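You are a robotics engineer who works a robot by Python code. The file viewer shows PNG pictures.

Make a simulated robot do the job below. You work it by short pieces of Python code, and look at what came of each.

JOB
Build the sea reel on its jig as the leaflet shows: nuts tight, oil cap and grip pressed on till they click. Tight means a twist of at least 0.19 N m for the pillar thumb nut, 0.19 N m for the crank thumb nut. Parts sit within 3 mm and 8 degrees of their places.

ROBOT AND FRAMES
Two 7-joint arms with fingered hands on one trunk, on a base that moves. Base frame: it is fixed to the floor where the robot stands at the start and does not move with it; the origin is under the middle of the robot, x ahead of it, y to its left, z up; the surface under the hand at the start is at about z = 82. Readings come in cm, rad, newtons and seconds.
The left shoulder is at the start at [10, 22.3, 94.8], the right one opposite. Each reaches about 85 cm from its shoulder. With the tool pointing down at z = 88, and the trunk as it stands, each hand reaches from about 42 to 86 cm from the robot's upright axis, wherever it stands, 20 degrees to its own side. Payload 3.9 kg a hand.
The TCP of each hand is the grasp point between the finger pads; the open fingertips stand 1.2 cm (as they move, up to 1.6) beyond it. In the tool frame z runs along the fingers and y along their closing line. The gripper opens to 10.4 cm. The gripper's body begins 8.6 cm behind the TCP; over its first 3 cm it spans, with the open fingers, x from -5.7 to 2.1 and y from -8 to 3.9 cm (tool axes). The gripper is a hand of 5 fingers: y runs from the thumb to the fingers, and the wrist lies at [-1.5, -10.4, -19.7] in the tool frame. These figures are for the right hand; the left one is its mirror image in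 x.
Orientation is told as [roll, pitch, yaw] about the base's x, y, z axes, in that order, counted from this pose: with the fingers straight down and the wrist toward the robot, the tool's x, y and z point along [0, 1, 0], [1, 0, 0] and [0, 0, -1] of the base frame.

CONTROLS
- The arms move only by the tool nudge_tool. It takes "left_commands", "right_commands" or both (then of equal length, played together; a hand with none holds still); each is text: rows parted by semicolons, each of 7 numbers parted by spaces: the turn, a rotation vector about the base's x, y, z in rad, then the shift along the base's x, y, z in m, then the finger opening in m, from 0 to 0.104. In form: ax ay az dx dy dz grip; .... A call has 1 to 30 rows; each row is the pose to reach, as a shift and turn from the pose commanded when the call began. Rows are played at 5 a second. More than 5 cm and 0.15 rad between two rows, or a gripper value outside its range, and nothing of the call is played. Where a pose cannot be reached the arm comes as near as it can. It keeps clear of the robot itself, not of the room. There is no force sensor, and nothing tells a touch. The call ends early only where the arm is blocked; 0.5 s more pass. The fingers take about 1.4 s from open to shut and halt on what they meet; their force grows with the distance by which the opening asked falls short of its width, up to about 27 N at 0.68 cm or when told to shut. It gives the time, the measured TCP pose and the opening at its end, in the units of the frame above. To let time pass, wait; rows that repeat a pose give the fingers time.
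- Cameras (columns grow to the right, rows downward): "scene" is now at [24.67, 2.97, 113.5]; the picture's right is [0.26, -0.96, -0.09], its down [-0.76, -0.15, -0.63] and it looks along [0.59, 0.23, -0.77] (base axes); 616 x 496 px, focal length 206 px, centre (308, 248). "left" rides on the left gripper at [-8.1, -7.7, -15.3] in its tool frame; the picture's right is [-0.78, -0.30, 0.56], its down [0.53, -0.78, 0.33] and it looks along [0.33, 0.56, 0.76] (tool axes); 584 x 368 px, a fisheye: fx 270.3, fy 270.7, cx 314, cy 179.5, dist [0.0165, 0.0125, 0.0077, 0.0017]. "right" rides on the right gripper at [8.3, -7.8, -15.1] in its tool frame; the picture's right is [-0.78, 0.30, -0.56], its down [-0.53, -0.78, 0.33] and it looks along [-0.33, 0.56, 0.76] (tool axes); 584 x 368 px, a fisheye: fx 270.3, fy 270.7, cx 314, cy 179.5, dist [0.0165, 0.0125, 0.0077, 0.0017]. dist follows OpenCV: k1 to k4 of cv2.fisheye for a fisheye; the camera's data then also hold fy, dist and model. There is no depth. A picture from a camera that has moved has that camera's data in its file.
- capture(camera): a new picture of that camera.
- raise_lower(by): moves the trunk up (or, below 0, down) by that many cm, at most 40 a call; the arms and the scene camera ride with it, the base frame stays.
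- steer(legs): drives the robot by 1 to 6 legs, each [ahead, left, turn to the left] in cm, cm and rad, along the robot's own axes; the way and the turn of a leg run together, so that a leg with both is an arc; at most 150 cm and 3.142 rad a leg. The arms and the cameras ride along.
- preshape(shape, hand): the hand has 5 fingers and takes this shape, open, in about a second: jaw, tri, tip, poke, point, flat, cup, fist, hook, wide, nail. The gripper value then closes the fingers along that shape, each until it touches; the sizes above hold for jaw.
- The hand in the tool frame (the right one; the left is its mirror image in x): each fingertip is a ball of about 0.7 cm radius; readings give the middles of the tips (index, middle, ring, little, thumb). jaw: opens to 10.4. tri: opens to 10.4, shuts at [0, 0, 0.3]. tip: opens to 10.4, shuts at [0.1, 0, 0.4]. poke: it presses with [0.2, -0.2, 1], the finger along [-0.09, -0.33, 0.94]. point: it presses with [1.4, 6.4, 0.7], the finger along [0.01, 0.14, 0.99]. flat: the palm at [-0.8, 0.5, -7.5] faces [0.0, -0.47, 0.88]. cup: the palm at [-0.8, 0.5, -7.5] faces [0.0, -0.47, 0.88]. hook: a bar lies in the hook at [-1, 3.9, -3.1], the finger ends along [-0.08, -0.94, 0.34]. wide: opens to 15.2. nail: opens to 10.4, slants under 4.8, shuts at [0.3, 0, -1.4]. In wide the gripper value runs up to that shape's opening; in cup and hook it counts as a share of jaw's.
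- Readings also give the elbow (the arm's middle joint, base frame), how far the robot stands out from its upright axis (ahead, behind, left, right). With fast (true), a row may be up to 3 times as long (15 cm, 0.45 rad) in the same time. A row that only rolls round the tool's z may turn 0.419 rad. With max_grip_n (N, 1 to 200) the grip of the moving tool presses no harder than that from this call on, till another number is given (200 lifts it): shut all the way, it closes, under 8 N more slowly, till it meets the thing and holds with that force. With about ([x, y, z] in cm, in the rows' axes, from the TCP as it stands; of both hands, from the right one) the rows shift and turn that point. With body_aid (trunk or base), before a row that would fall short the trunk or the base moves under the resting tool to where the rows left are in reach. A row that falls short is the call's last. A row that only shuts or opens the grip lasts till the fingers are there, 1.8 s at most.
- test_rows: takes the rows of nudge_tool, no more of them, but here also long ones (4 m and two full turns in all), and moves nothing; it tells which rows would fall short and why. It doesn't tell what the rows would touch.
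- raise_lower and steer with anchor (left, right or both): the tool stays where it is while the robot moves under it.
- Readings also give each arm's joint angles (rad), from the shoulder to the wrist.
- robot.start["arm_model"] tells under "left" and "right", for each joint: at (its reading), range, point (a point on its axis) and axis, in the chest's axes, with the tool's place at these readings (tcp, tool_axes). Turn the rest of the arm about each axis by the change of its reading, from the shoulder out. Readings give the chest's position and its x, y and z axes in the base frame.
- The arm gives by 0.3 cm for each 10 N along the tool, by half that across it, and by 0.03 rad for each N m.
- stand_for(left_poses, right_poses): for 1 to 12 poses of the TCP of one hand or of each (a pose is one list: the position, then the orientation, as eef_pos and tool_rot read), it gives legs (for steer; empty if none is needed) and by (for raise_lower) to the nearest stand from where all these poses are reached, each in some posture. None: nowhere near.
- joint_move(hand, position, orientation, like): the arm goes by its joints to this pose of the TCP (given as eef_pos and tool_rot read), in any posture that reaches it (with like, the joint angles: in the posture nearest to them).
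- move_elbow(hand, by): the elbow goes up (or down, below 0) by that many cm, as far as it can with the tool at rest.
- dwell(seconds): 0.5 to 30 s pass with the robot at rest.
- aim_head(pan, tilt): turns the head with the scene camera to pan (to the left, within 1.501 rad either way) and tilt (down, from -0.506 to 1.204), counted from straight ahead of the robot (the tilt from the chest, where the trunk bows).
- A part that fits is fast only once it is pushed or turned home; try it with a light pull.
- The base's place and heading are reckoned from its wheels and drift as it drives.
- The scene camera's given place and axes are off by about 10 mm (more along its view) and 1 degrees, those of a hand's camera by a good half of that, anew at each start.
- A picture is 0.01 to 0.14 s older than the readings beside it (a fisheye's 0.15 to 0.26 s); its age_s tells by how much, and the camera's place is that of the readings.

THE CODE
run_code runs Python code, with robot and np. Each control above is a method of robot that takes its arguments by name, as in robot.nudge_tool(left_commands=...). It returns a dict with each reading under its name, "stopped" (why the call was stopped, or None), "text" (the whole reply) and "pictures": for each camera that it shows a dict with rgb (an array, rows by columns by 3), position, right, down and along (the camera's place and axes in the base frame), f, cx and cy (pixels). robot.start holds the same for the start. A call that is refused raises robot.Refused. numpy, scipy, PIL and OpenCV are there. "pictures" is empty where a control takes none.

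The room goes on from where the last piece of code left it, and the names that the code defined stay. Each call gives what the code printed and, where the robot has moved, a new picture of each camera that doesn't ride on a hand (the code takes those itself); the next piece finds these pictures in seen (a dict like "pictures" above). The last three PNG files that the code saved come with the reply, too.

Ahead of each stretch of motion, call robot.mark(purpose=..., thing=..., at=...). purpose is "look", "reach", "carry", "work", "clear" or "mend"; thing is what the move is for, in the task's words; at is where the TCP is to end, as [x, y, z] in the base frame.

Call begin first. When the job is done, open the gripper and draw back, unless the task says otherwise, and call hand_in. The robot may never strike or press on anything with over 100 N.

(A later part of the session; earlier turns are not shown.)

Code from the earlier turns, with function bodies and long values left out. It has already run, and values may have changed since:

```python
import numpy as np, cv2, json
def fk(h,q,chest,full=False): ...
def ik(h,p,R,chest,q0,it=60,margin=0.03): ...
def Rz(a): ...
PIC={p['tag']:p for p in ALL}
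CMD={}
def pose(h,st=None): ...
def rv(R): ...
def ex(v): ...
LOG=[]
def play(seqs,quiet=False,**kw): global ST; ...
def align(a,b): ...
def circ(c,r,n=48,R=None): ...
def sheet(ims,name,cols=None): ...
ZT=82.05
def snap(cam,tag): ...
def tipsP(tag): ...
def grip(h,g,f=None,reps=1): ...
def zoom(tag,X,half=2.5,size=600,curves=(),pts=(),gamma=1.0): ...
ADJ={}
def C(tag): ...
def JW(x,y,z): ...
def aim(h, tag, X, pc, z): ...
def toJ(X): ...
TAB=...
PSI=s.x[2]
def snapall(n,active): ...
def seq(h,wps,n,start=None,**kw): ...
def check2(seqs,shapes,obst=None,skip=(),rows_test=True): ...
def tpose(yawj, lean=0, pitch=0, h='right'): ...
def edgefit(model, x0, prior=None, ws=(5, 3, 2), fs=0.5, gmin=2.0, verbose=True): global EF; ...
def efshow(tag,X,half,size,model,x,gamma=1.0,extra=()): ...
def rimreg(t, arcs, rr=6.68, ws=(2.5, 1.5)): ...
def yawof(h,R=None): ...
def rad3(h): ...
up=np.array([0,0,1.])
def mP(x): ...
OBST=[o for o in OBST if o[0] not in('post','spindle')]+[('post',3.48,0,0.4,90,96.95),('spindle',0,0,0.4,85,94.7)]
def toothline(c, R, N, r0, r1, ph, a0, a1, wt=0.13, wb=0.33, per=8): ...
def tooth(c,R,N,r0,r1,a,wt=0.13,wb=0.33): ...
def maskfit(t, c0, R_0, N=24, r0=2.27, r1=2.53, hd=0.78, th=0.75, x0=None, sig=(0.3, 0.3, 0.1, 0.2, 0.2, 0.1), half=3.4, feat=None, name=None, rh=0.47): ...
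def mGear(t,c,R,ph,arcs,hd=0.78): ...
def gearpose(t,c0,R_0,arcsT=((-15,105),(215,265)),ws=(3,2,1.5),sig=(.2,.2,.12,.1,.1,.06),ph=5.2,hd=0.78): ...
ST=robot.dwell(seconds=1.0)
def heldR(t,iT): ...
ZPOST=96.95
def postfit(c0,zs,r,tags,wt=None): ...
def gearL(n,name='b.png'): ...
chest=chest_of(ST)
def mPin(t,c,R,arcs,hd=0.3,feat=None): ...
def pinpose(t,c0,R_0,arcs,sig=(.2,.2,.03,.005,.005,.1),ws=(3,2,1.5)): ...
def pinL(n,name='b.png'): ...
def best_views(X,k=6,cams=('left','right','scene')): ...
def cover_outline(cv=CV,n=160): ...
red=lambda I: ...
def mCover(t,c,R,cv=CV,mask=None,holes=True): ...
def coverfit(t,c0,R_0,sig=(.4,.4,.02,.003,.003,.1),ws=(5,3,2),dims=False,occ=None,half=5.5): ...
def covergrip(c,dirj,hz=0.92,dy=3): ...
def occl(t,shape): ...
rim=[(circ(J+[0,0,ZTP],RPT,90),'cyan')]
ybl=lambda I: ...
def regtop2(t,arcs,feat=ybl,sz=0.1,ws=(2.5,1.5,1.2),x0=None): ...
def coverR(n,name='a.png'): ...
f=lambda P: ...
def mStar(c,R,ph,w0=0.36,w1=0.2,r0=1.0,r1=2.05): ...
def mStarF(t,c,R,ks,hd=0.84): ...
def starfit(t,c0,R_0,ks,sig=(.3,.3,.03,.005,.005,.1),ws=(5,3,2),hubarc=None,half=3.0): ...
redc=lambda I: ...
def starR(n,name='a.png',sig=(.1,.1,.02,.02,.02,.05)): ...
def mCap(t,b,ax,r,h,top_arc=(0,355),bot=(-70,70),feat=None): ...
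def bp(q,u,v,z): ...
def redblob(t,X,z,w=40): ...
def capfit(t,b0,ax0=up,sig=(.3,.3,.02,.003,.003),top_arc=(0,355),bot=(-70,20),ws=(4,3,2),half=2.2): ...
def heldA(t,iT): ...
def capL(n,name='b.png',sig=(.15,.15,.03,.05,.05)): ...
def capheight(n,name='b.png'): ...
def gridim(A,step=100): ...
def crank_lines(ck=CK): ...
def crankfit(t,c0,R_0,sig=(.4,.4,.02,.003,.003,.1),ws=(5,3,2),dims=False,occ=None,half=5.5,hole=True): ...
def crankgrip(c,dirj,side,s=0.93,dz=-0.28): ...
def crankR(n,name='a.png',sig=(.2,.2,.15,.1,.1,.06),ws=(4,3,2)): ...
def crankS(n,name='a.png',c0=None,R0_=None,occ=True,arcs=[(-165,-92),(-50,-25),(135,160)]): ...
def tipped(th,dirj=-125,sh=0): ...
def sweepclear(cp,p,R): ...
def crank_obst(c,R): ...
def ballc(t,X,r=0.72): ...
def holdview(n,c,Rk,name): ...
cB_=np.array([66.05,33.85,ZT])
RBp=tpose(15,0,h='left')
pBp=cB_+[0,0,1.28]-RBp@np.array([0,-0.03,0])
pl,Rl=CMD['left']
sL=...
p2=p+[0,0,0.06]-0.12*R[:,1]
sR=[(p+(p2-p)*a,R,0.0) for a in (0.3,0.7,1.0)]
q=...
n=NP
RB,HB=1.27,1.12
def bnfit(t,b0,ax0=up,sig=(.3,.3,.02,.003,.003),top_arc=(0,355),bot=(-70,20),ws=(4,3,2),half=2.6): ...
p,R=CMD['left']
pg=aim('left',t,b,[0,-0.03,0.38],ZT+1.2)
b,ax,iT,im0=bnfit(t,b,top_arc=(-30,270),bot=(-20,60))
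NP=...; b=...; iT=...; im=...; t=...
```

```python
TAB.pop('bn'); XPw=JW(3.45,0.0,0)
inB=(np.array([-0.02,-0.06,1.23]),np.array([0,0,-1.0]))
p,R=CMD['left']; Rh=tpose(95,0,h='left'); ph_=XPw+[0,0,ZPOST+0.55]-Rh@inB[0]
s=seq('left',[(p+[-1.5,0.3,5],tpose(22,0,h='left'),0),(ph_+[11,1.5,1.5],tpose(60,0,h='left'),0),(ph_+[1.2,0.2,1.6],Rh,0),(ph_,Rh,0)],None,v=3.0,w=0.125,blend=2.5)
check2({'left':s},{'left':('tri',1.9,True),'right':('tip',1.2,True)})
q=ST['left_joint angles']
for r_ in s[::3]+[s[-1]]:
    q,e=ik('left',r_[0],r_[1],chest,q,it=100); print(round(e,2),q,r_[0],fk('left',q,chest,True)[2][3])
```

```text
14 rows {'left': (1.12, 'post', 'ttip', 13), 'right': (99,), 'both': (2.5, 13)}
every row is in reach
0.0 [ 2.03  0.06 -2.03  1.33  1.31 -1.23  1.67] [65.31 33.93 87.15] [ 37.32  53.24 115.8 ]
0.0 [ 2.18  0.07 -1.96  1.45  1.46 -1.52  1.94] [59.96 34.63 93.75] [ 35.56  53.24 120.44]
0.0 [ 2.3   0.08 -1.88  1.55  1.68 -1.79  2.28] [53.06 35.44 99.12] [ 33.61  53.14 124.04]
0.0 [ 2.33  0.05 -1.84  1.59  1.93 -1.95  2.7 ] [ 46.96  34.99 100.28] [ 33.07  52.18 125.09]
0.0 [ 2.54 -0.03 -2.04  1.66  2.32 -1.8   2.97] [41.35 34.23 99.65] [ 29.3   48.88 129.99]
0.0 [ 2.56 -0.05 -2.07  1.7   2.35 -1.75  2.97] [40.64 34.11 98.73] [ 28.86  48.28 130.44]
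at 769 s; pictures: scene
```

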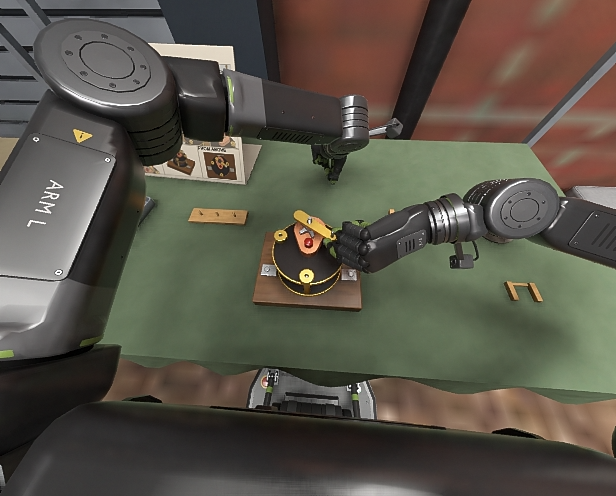

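```python
Rh=tpose(85,0,h='left'); ph_=XPw+[0,0,ZPOST+0.55]-Rh@inB[0]
s=seq('left',[(p+[-1.5,0.3,5],tpose(22,0,h='left'),0),(ph_+[11,1.5,1.5],tpose(55,0,h='left'),0),(ph_+[1.2,0.2,1.6],Rh,0),(ph_,Rh,0)],None,v=3.0,w=0.125,blend=2.5)
robot.mark(purpose='carry',thing='crank thumb nut',at=list(map(float,ph_-[0,0,1.0])))
play({'left':s},max_grip_n=8); print(ST['left_fingertips'],ST['right_fingertips'],ST['left_joint angles'])
snapall(NP,'left'); n=NP; NP+=1
tl,tr,ts='l%d'%n,'r%d'%n,'s%d'%n
sheet([zoom(tl,JW(1.5,0,94),9,800,curves=rim),zoom(tr,JW(3,0,97),4,700,gamma=0.6).rotate(90,expand=True),zoom(ts,JW(3.4,0,97),4.5,600)],'a.png')
```

```text
left t=772.6 pos [40.68 33.88 98.77] err [ 0.03 -0.24  0.04] rerr [ 0.21  0.25 -0.41] gap 1.8
[[-0.96, 1.48, 0.32], [0.78, 1.4, 0.44], [2.55, -0.38, -6.66], [3.63, -0.61, -6.98], [-0.02, -1.96, 0.33]] [[0.11, 1.18, 0.43], [-0.8, -0.23, -5.82], [-2.49, -0.4, -6.46], [-3.6, -0.58, -7.04], [0.02, -1.08, 0.32]] [2.548, -0.028, -1.995, 1.745, 2.239, -1.766, 2.887]
at 773 s; pictures: scene
```

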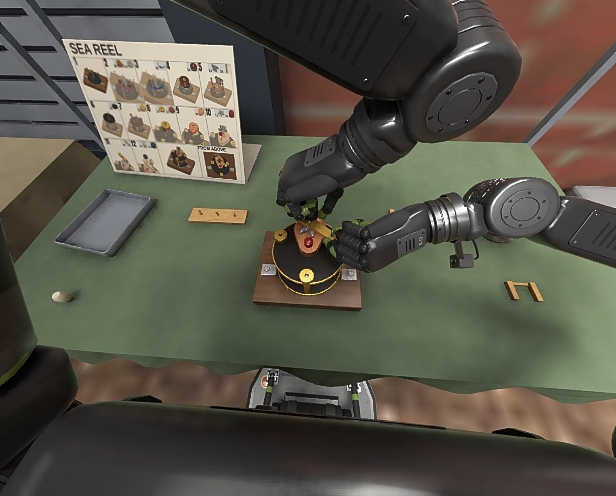

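View /workdir/runs/start0/a.png

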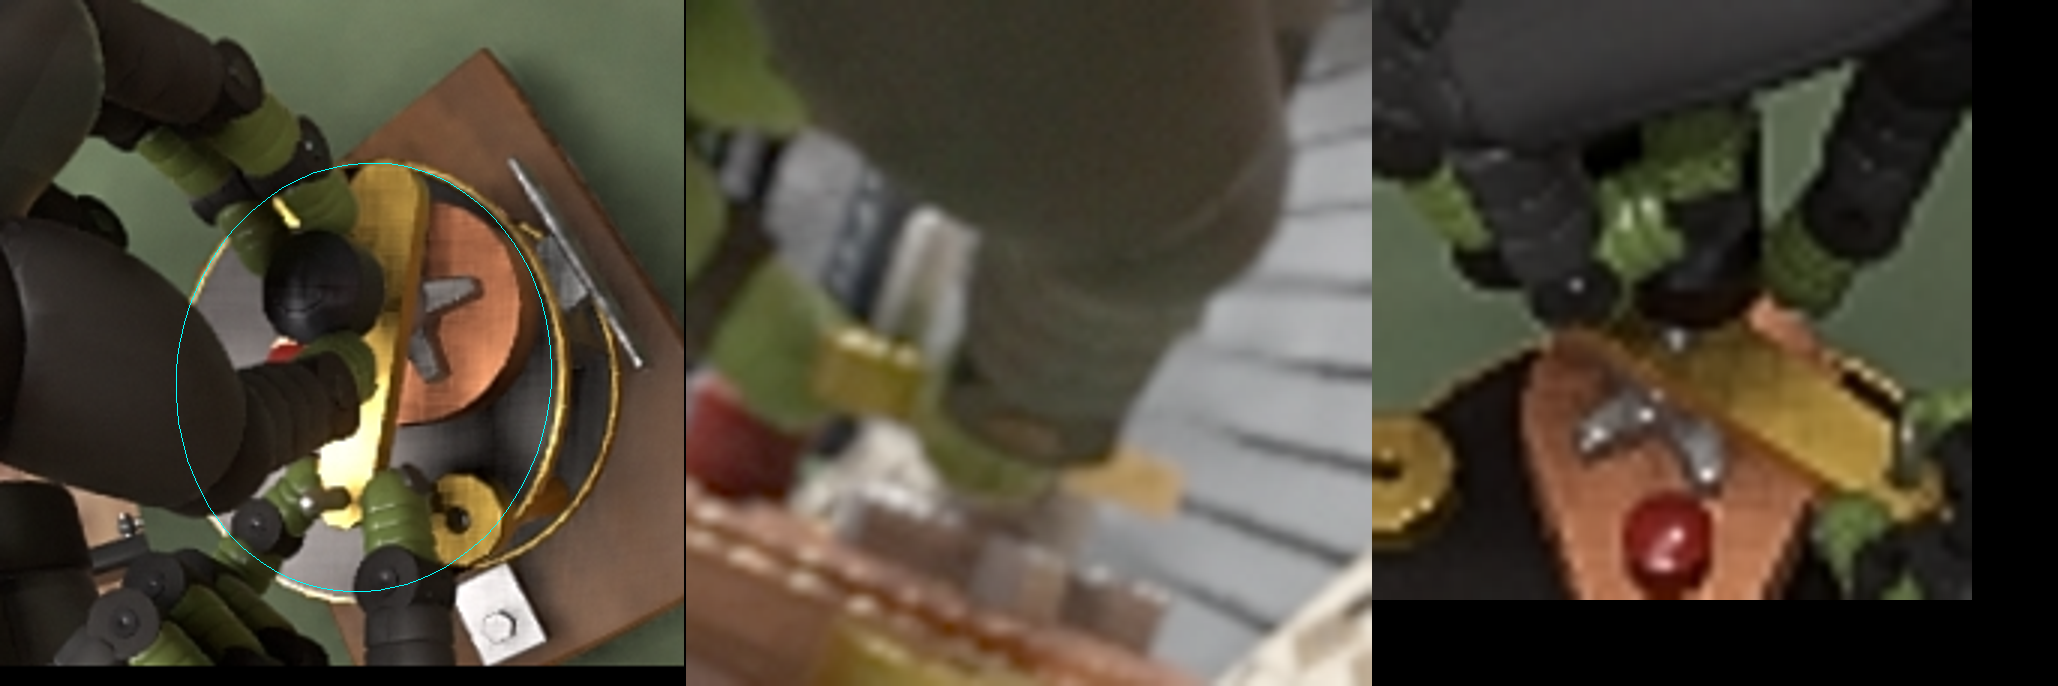

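```python
def bnL(n,name='b.png',sig=(.15,.15,.03,.02,.02),arcs=[(-52,-22),(22,50),(-142,-122),(128,148)]):
    tl,ts='l%d'%n,'s%d'%n
    im0=regtop2(tl,arcs,feat=redc,ws=(6,3,1.5)); rimreg(ts,[(90,165),(195,230)])
    b,ax,iT,im=bnfit(tl,*heldA(tl,inB),sig=sig,top_arc=(120,260),bot=(-10,60),ws=(3,2,1.5))
    R=align(up,ax)
    cv=[(circ(XPw+[0,0,96.0],0.39),'red'),(circ(XPw+[0,0,ZPOST],0.3),'red'),(circ(b,RB,30,R),'yellow'),(circ(b+HB*ax,RB,30,R),'cyan')]
    sheet([im0,im,zoom(ts,XPw+[0,0,97],3,650,curves=cv,gamma=0.6)],name); return b,ax,iT
b,ax,iT=bnL(n)
```

```text
fit [-0.16  0.2  -0.07] mad 0.14 n [12, 8, 6, 1]
fit [-0.05 -0.    6.54] mad 0.10 n [25, 11]
fit [ 0.02 -0.01 -0.   -0.   -0.01] mad 0.18 n [23, 14]
l265 nut bottom [40.66 33.97 97.5 ] [[ 3.43 -0.08 97.5 ]] in tool [-0.04 -0.07  1.23] [ 0.01  0.   -1.  ] axis jig [-0. -0.  1.]
at 773 s; pictures: none, as the robot has not moved
```

View /workdir/runs/start0/b.png

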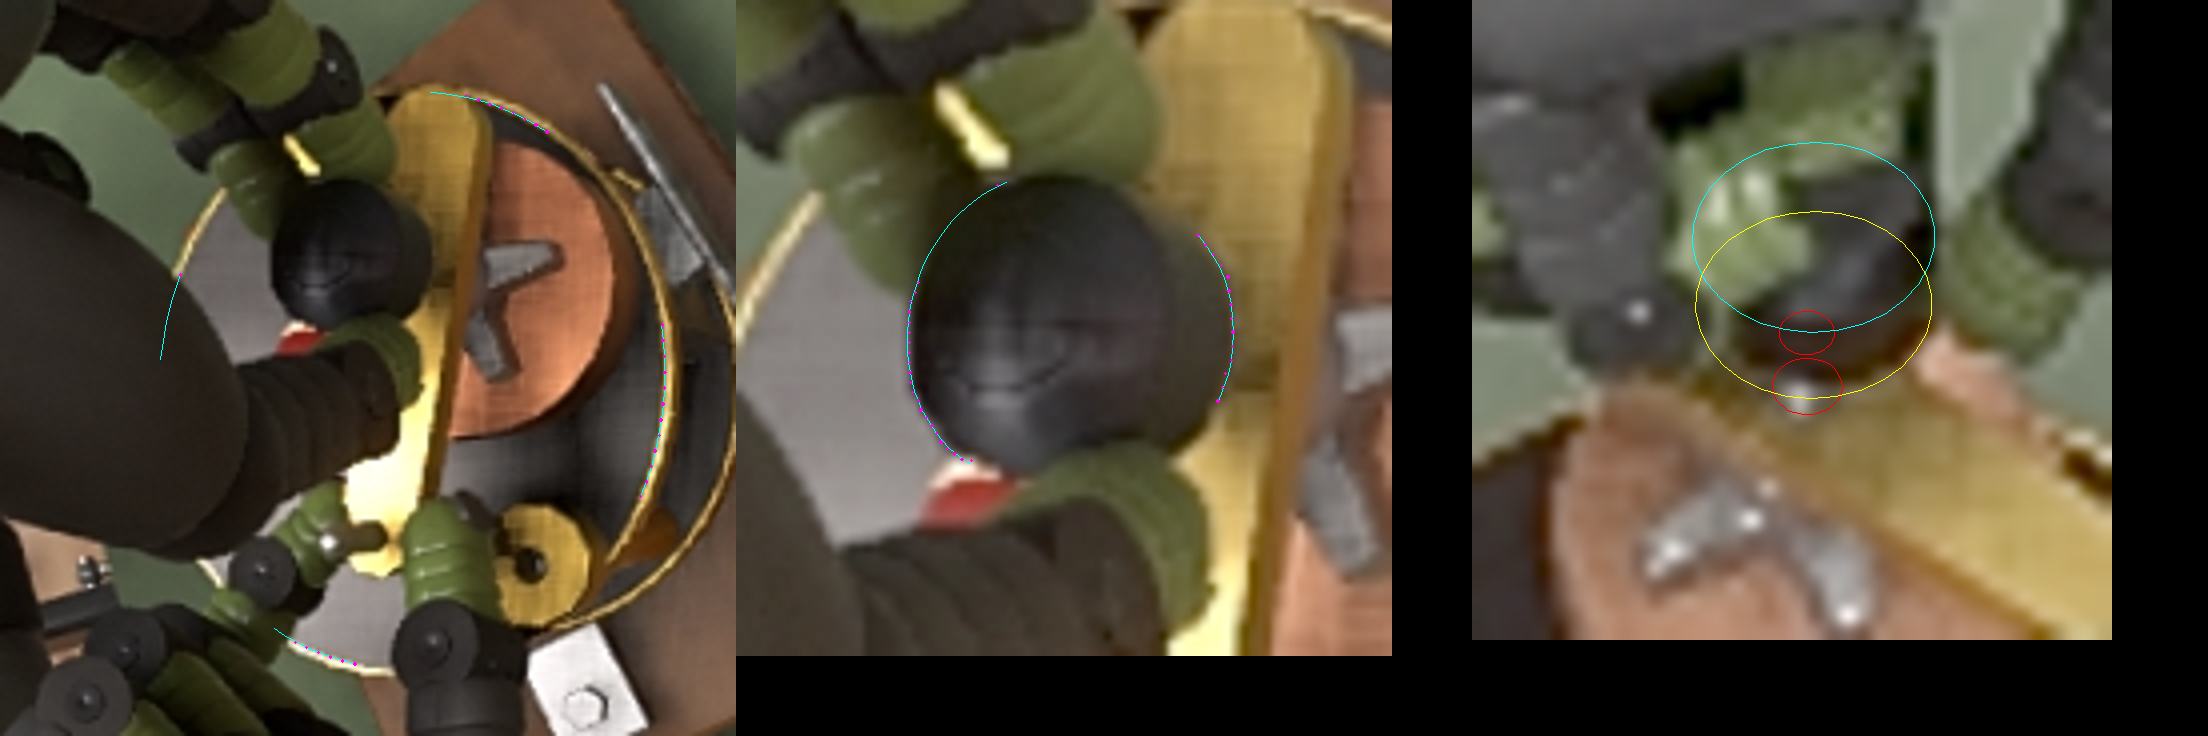

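```python
AR=[(-52,-22),(22,46),(-142,-124),(108,124)]
b,ax,iT=bnL(n,arcs=AR)
p,R=CMD['left']; d=XPw-b; d[2]=0; d=d*0.9; print(d)
play({'left':[(p+d+[0,0,-z],R,0.0) for z in (0.15,0.35,0.5,0.65,0.8,0.92)]},max_grip_n=8); print(ST['left_fingertips'])
snapall(NP,'left'); n=NP; NP+=1
b,ax,iT=bnL(n,'a.png',arcs=AR,sig=(.15,.15,.08,.04,.04))
```

```text
fit [-0.15  0.2  -0.05] mad 0.16 n [12, 7, 5, 6]
fit [-0.05 -0.    6.54] mad 0.10 n [25, 11]
fit [ 0.02 -0.01 -0.   -0.   -0.01] mad 0.18 n [23, 14]
l265 nut bottom [40.66 33.97 97.52] [[ 3.43 -0.09 97.52]] in tool [-0.04 -0.07  1.23] [ 0.01  0.   -1.  ] axis jig [-0. -0.  1.]
[0.01 0.08 0.  ]
left t=774.0 pos [40.77 33.93 98.07] err [ 0.11 -0.27  0.26] rerr [ 0.29  0.02 -0.41] gap 1.98
[[-0.96, 1.48, 0.32], [0.9, 1.35, 0.37], [2.55, -0.38, -6.66], [3.63, -0.61, -6.98], [0.02, -2.02, 0.17]]
fit [-0.04  0.1   0.01] mad 0.18 n [12, 7, 5, 6]
fit [-0.05 -0.01  6.54] mad 0.12 n [25, 11]
fit [-0.01  0.04  0.09  0.02  0.02] mad 0.29 n [22, 10]
l266 nut bottom [40.65 34.05 96.98] [[ 3.42 -0.   96.98]] in tool [ 0.01 -0.    1.14] [-0.02 -0.02 -1.  ] axis jig [ 0.02 -0.03  1.  ]
at 774 s; pictures: scene
```

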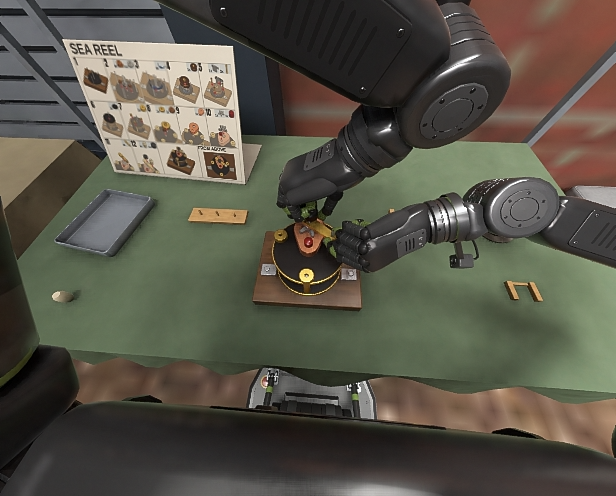

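View /workdir/runs/start0/a.png

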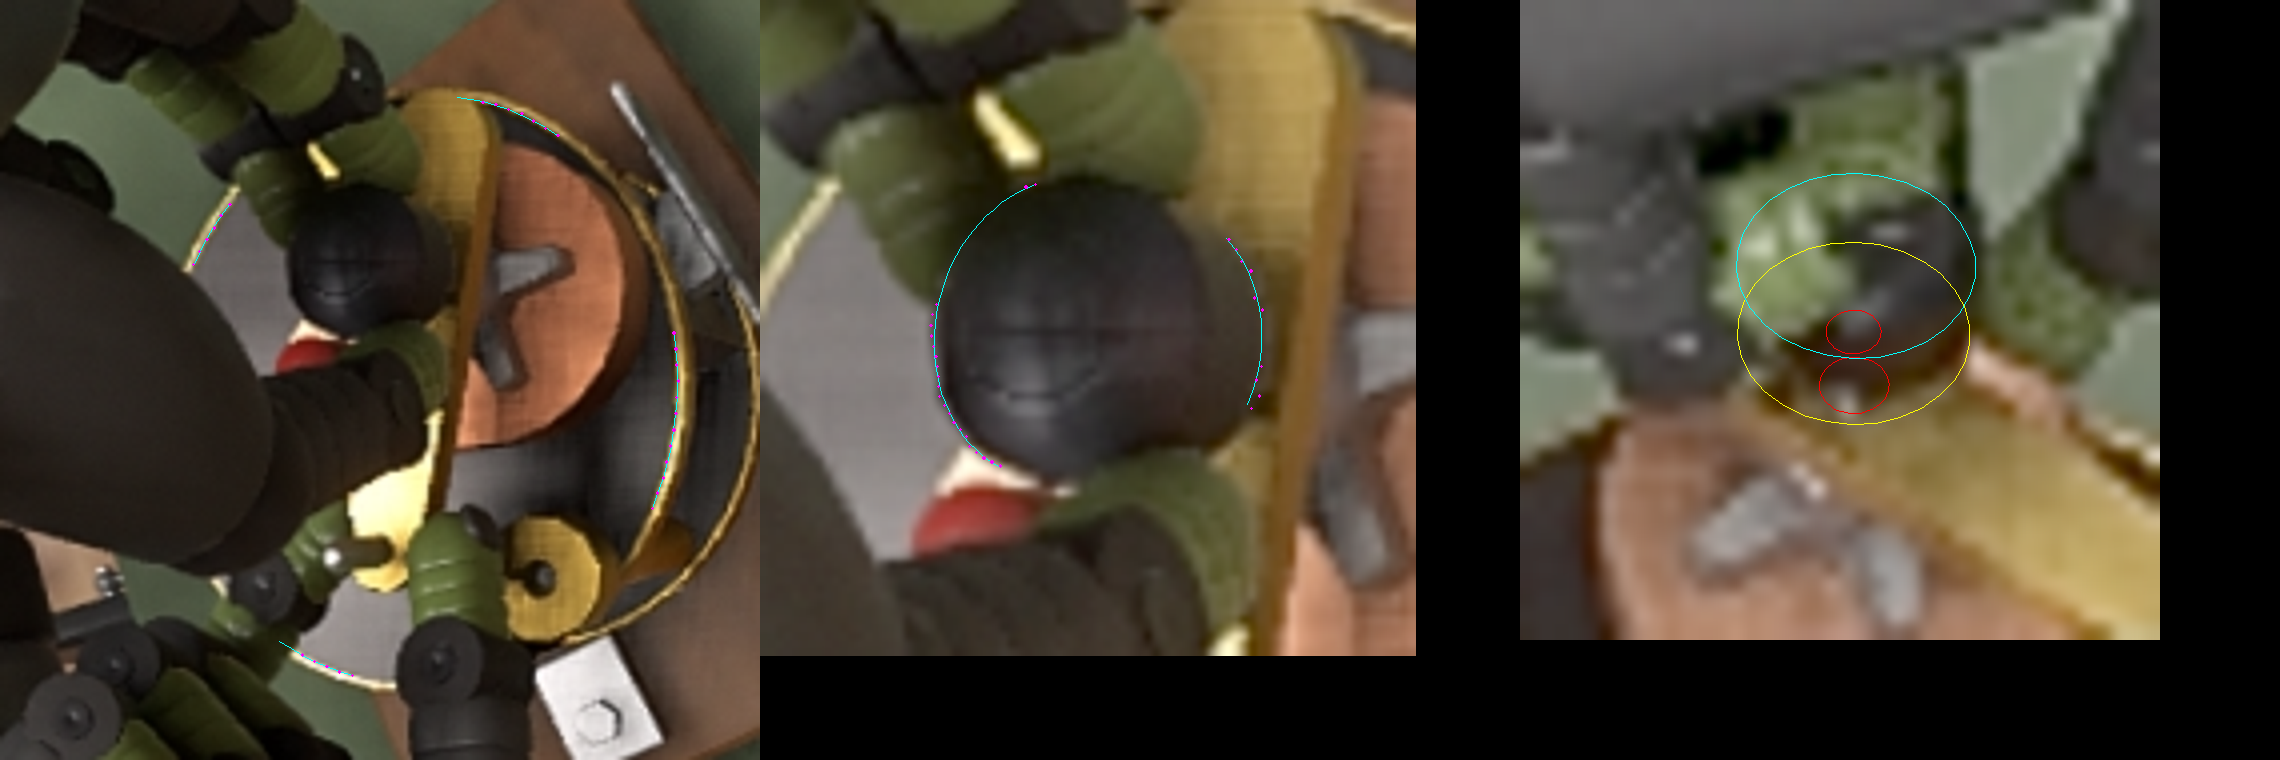

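```python
import inspect
NP=267
snapall(NP,'left'); n=NP; NP+=1
b,ax,iT=bnL(n,'a.png',arcs=AR)
print(pose('left')[0],CMD['left'][0],pose('right')[0],CMD['right'][0],ST['right_finger_gap'],ST['left_finger_gap'])
print(toJ(pose('left')[0]),toJ(CMD['left'][0]), ADJ.get('l%d'%n))
from PIL import Image
im=Image.fromarray(PIC['l%d'%n]['rgb']).resize((1168,736),Image.LANCZOS); im.save('b.png')
```

```text
fit [-0.04  0.1   0.01] mad 0.18 n [12, 7, 5, 6]
fit [-0.05 -0.01  6.54] mad 0.13 n [25, 11]
fit [-0.07  0.07  0.02  0.01  0.01] mad 0.30 n [22, 10]
l267 nut bottom [40.61 34.08 96.92] [[ 3.39  0.03 96.92]] in tool [0.05 0.03 1.21] [-0.01 -0.01 -1.  ] axis jig [ 0.01 -0.01  1.  ]
[40.77 33.93 98.07] [40.66 34.2  97.81] [38.68 29.5  95.9 ] [38.67 29.51 96.07] 1.07 1.98
[[ 3.53 -0.14 98.07]] [[ 3.46  0.14 97.81]] [-0.04  0.1   0.01]
at 774 s; pictures: b.png
```

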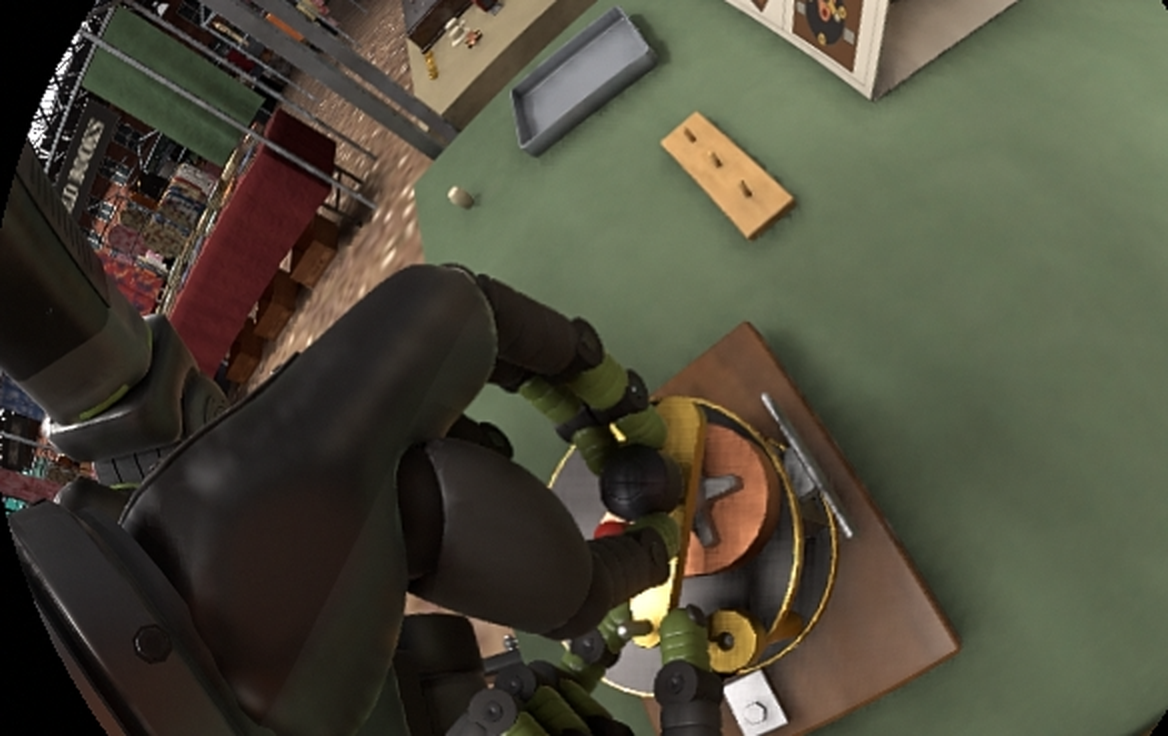

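View /workdir/runs/start0/a.png

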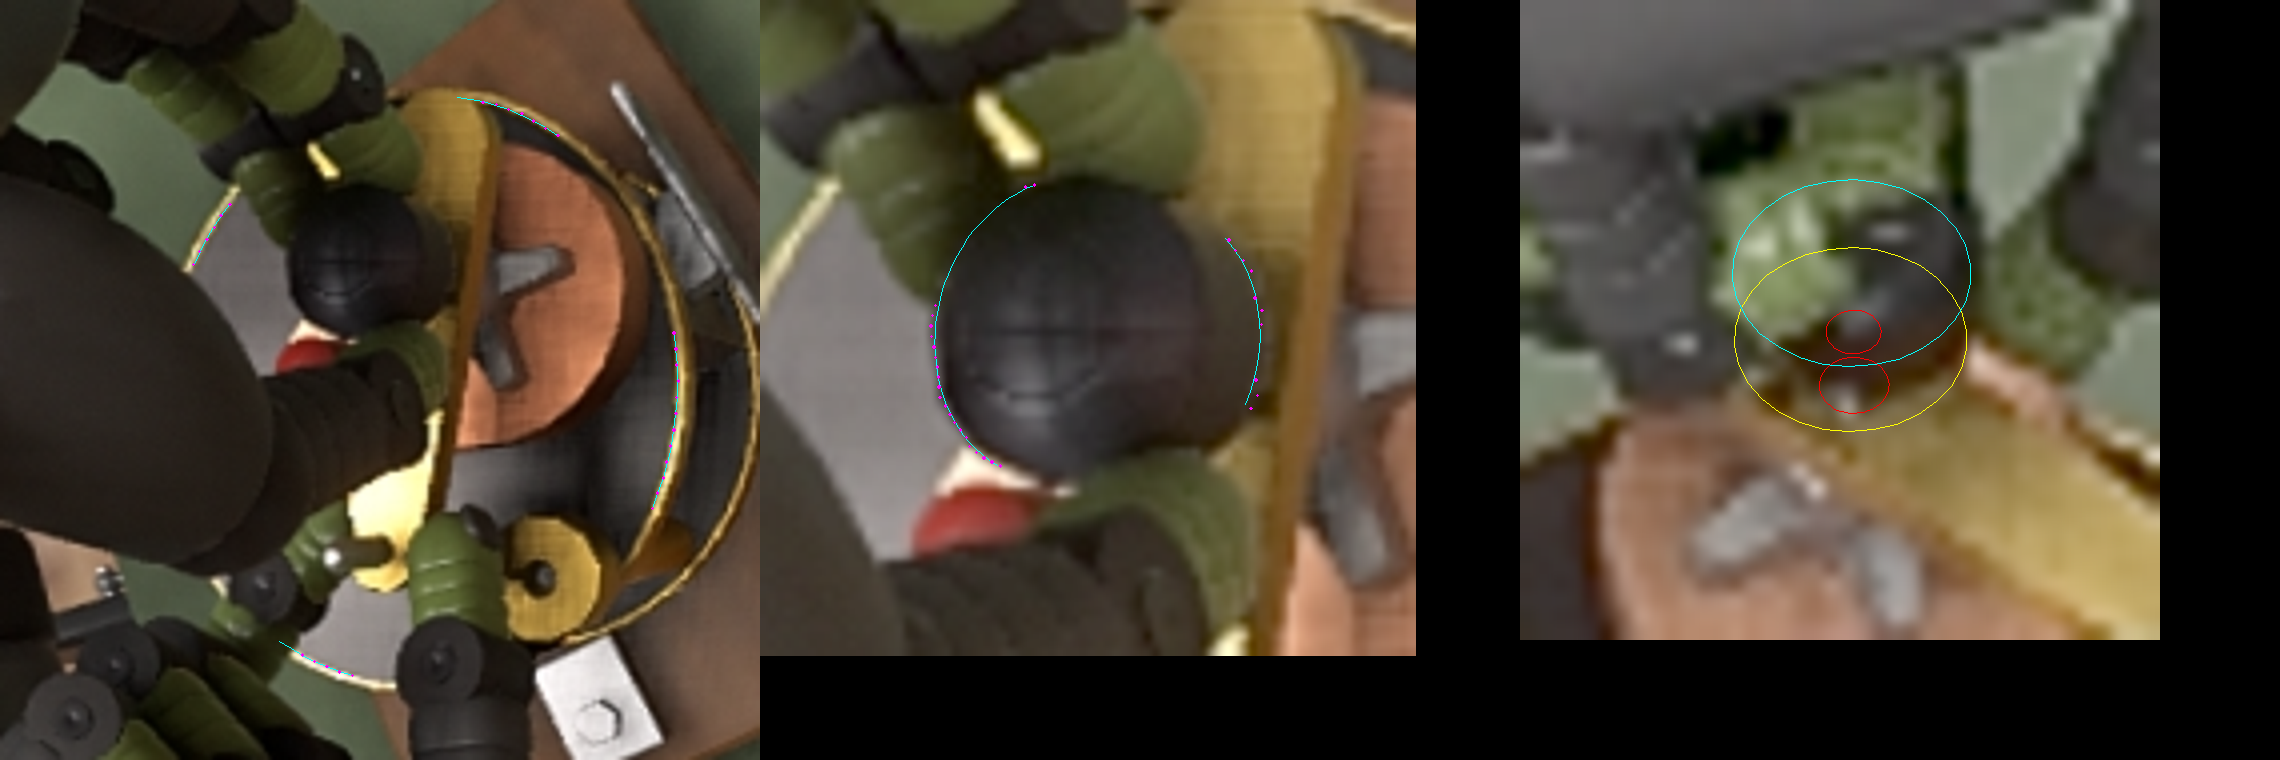

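```python
for l in [l for l in LOG if l[1]=='left'][-8:]:
    print(l[0],'cmd',np.round(toJ(l[2][0])[0],2),'meas',np.round(toJ(l[3][0])[0],2),'err',np.round(Rz(-PSI)@(l[3][0]-l[2][0]),2),'rerr',np.round(np.degrees(Rz(-PSI)@rv(l[3][1]@l[2][1].T)),2),round(yawof('left',l[2][1]),1))
for t in [k for k in PIC if k[0]=='l' and k[1:].isdigit() and int(k[1:])>=262]:
    print(t,PIC[t]['st']['time_s'],np.round(toJ(PIC[t]['tool'][0])[0],2),ADJ.get(t))
```

```text
732.9 cmd [-0.06  0.34 98.5 ] meas [ 0.22  0.14 98.45] err [ 0.28 -0.2  -0.05] rerr [-0.09 -0.15 -0.14] -110.0
737.8 cmd [ 6.87 14.33 91.57] meas [ 7.07 14.   91.67] err [ 0.19 -0.33  0.1 ] rerr [-0.06 -0.17  0.04] -57.9
765.0 cmd [28.48 -4.33 85.33] meas [28.6  -4.36 85.31] err [ 0.12 -0.03 -0.02] rerr [ 0.35  0.03 -0.25] 15.0
766.7 cmd [28.25 -4.34 83.33] meas [28.36 -4.38 83.27] err [ 0.1  -0.05 -0.06] rerr [ 0.35  0.03 -0.25] 15.0
768.3 cmd [28.25 -4.34 83.33] meas [28.35 -4.39 83.28] err [ 0.1  -0.06 -0.05] rerr [ 0.35  0.03 -0.25] 15.0
769.4 cmd [28.25 -4.34 85.33] meas [28.36 -4.42 85.36] err [ 0.11 -0.09  0.03] rerr [ 0.35  0.03 -0.25] 15.0
772.6 cmd [ 3.44  0.06 98.73] meas [ 3.43 -0.18 98.77] err [-0.01 -0.24  0.04] rerr [ 0.25  0.21 -0.41] 85.0
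774.0 cmd [ 3.46  0.14 97.81] meas [ 3.53 -0.14 98.07] err [ 0.07 -0.28  0.26] rerr [ 0.29 -0.03 -0.41] 85.0
l262 765.0 [28.5  -4.48 85.25] None
l263 766.7 [28.33 -4.34 83.29] None
l264 769.4 [28.25 -4.47 85.36] None
l265 772.6 [ 3.51 -0.24 98.8 ] [-0.15  0.2  -0.05]
l266 774.0 [ 3.46 -0.11 98.12] [-0.04  0.1   0.01]
l267 774.0 [ 3.46 -0.11 98.12] [-0.04  0.1   0.01]
at 774 s; pictures: none, as the robot has not moved
```

```python
ims=[]
for t in ['l265','l267']:
    b0,ax0=heldA(t,inB)
    R=align(up,ax0)
    cv=[(circ(XPw+[0,0,96.0],0.39),'red'),(circ(XPw+[0,0,ZPOST],0.3),'red')]
    ims.append(zoom(t,XPw+[0,0,97],2.2,760,gamma=0.5))
    ims.append(zoom(t,XPw+[0,0,97],2.2,760,curves=cv+[(circ(b0,RB,30,R),'yellow')],gamma=0.5))
sheet(ims[:2],'a.png'); 
ims=[]
for t in ['s265','s267']:
    ims.append(zoom(t,XPw+[0,0,97],2.6,760,gamma=0.55))
sheet(ims,'b.png')
print([k for k in PIC][-40:])
```

```text
['r252', 'r253', 's254', 'l254', 'r254', 's255', 'l255', 'r255', 's256', 'l256', 'r256', 's257', 'l257', 'r257', 's258', 'l258', 'r258', 's259', 'l259', 'r259', 's260', 'l260', 'r260', 's261', 'l261', 'r261', 's262', 'r262', 'l262', 'l263', 'l264', 's265', 'r265', 'l265', 's266', 'r266', 'l266', 's267', 'r267', 'l267']
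at 774 s; pictures: a.png, b.png
```

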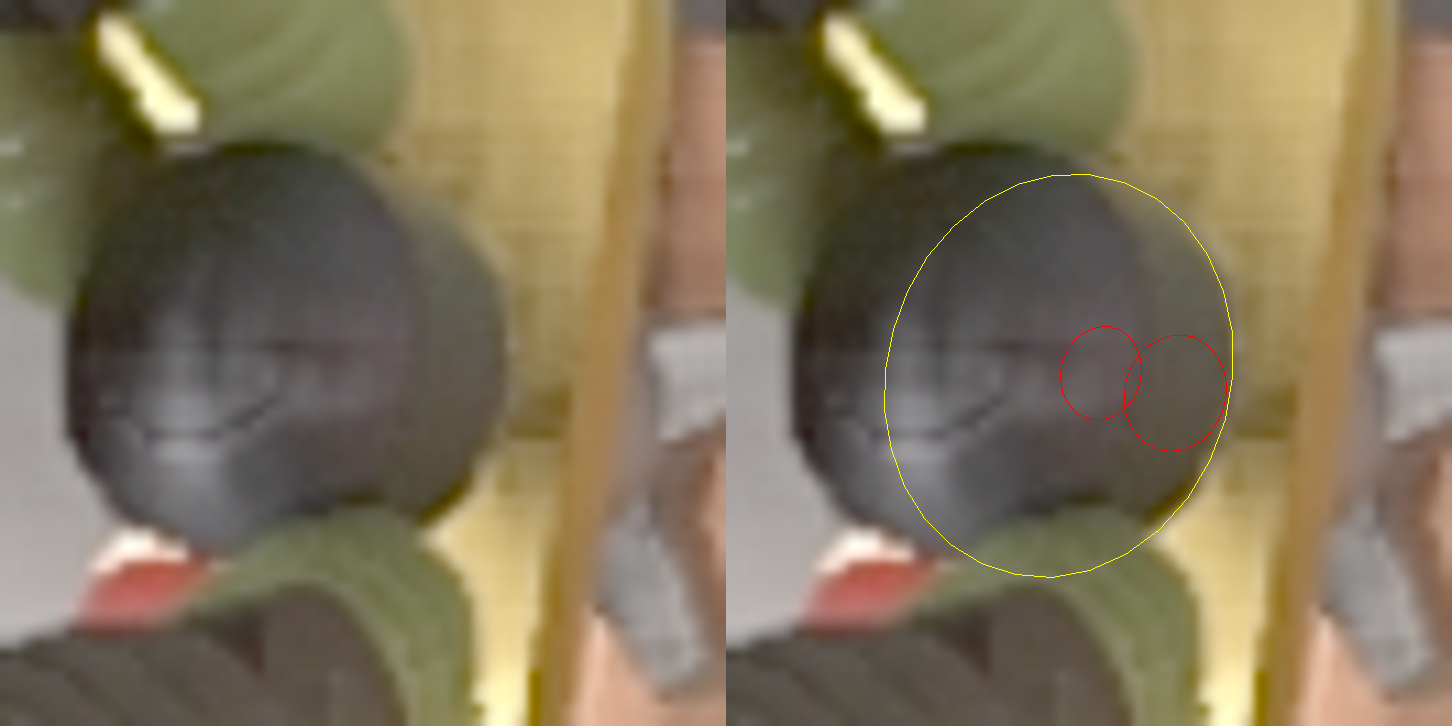

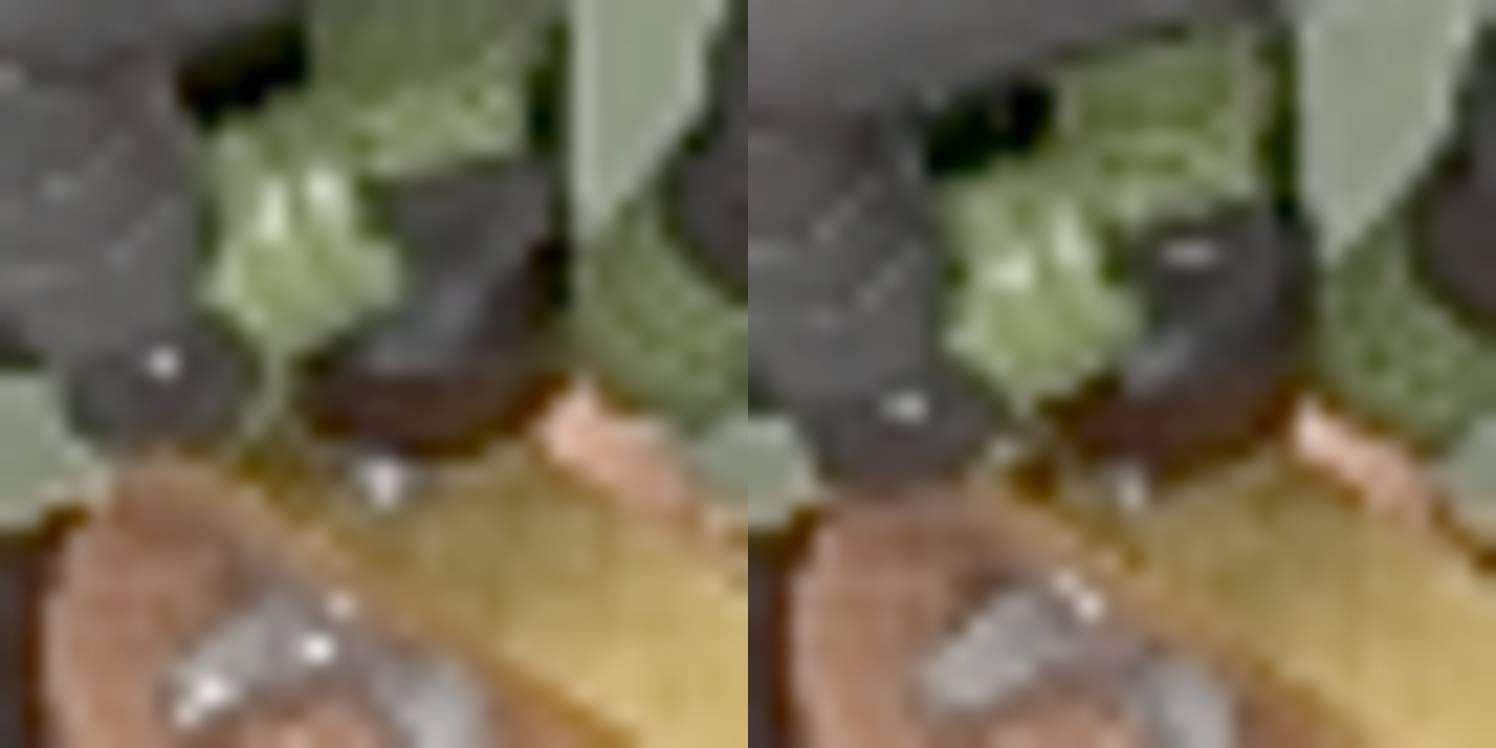

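```python
cv=[(circ(XPw+[0,0,96.0],0.39),'red'),(circ(XPw+[0,0,ZPOST],0.3),'red')]
ims=[]
for t in ['l256','l257','l258','l259','l260','l261','r258','r259','r260','r261']:
    try:
        q=C(t); d=q['position']-(XPw+[0,0,96.5]); 
        print(t,PIC[t]['st']['time_s'],ADJ.get(t),'az',np.degrees(np.arctan2(d[1],d[0])-PSI).round(),'el',np.degrees(np.arctan2(d[2],np.hypot(*d[:2]))).round(),'dist',np.linalg.norm(d).round(1))
        ims.append(zoom(t,XPw+[0,0,96.5],1.6,420,curves=cv,gamma=0.7))
    except Exception as e: print(t,e)
from PIL import Image
W=Image.new('RGB',(5*430,2*430))
for i,im in enumerate(ims): W.paste(im if isinstance(im,Image.Image) else Image.fromarray(im),((i%5)*430,(i//5)*430))
W.save('a.png')
```

```text
l256 749.2 [ 0.1  -0.15 -0.01] az 107.0 el 16.0 dist 24.4
l257 750.4 [ 0.11 -0.14 -0.01] az 107.0 el 16.0 dist 24.4
l258 752.9 [ 0.1  -0.15 -0.01] az 107.0 el 16.0 dist 24.4
l259 756.6 [ 0.06 -0.06 -0.06] az 107.0 el 16.0 dist 24.4
l260 757.7 [ 0.02 -0.09 -0.04] az 107.0 el 16.0 dist 24.4
l261 760.6 [ 0.02 -0.09 -0.04] az 107.0 el 16.0 dist 24.4
r258 752.9 [ 0.02  0.05 -0.31] az -82.0 el 58.0 dist 21.1
r259 756.6 None az -106.0 el -2.0 dist 25.0
r260 757.7 None az -105.0 el -3.0 dist 23.7
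r261 760.6 None az -105.0 el -2.0 dist 23.6
at 774 s; pictures: none, as the robot has not moved
```

View /workdir/runs/start0/a.png

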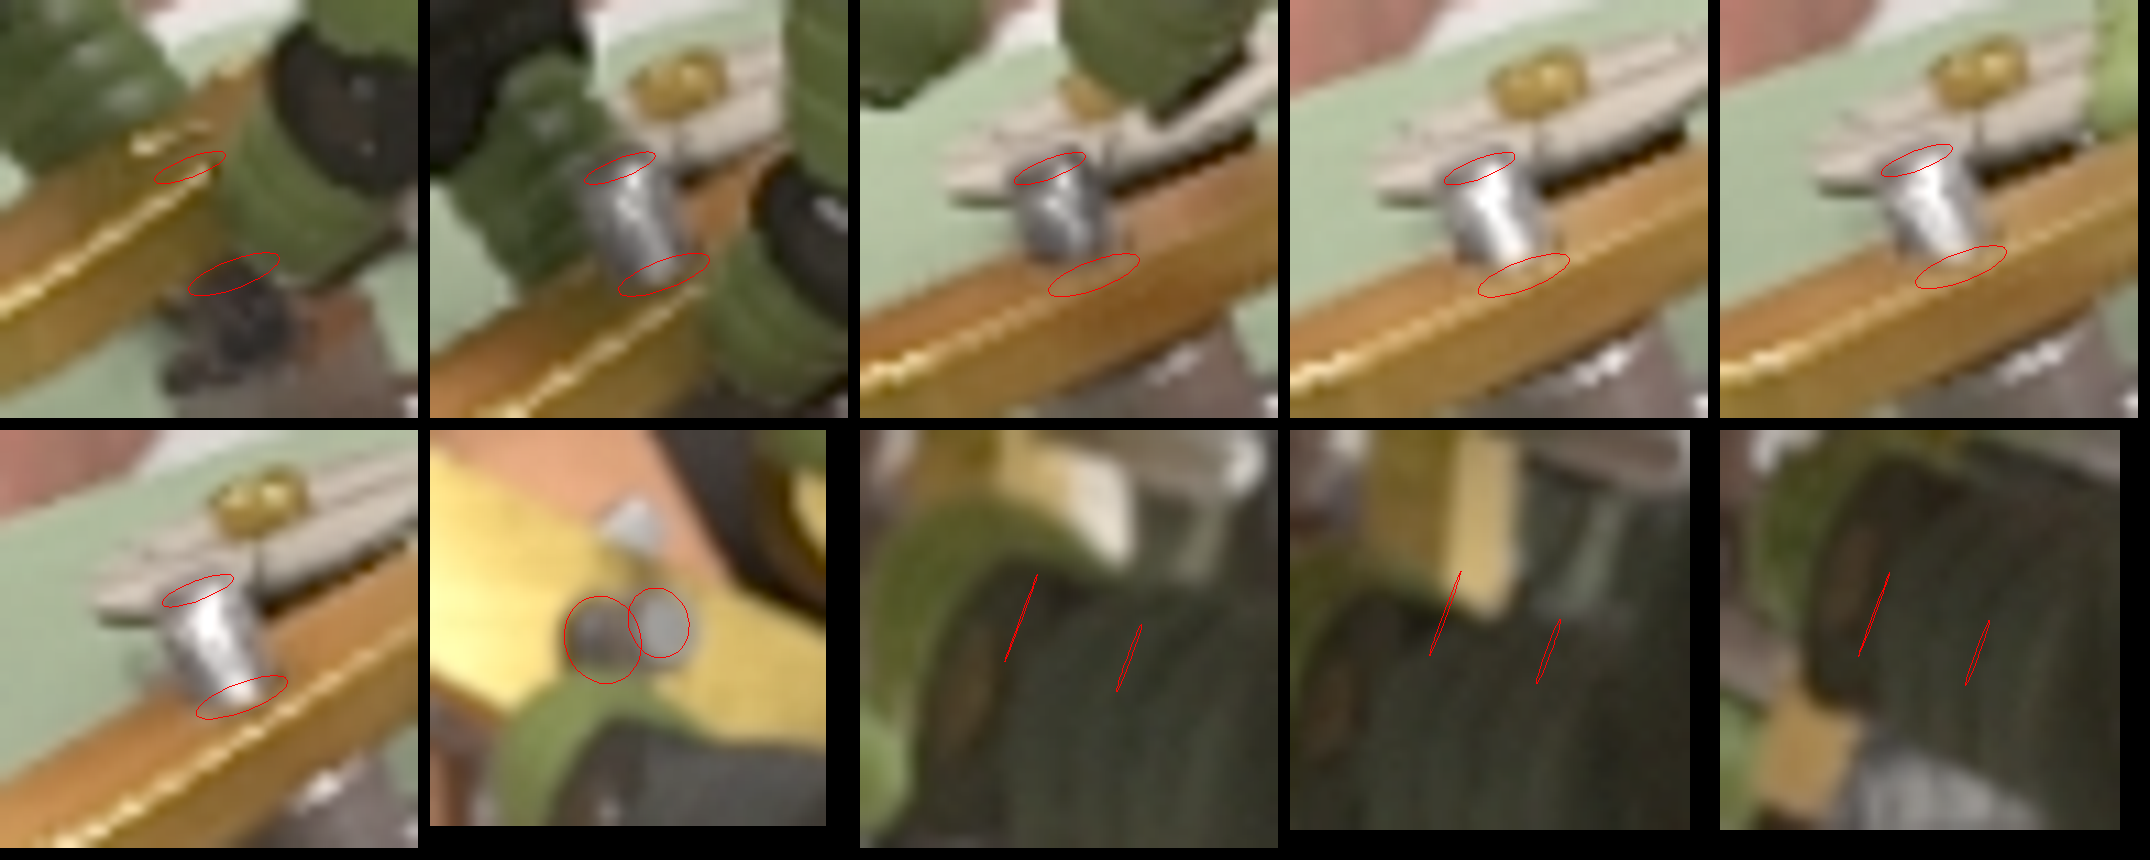

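```python
p0,R_=CMD['left']; ex_=Rz(PSI)@np.array([1,0,0.]); ey_=Rz(PSI)@np.array([0,1,0.])
p1=p0+0.09*ex_-0.01*ey_
robot.mark(purpose='carry',thing='crank thumb nut',at=[float(v) for v in p1])
play({'left':[(p0+[0,0,0.25],R_,0),(p1+[0,0,0.27],R_,0),(p1+[0,0,0.12],R_,0),(p1,R_,0)]})
snapall(NP,'left'); n=NP; NP+=1
b,ax,iT=bnL(n,'a.png',arcs=AR); print(rad3('left'),pose('right')[0],ST['right_finger_gap'])
```

```text
left t=774.9 pos [40.82 33.95 98.05] err [ 0.07 -0.25  0.24] rerr [ 0.28  0.08 -0.41] gap 1.99
fit [-0.22  0.13 -0.03] mad 0.18 n [12, 7, 5, 6]
fit [-0.04 -0.    6.54] mad 0.16 n [25, 11]
fit [-0.09  0.02  0.03  0.01  0.01] mad 0.48 n [22, 12]
l268 nut bottom [40.59 34.03 96.89] [[ 3.36 -0.02 96.89]] in tool [ 0.08 -0.03  1.2 ] [-0.01 -0.01 -1.  ] axis jig [ 0.01 -0.01  1.  ]
(array([-0.18, -0.26]), 1.79) [38.67 29.51 95.93] 1.06
at 775 s; pictures: scene
```

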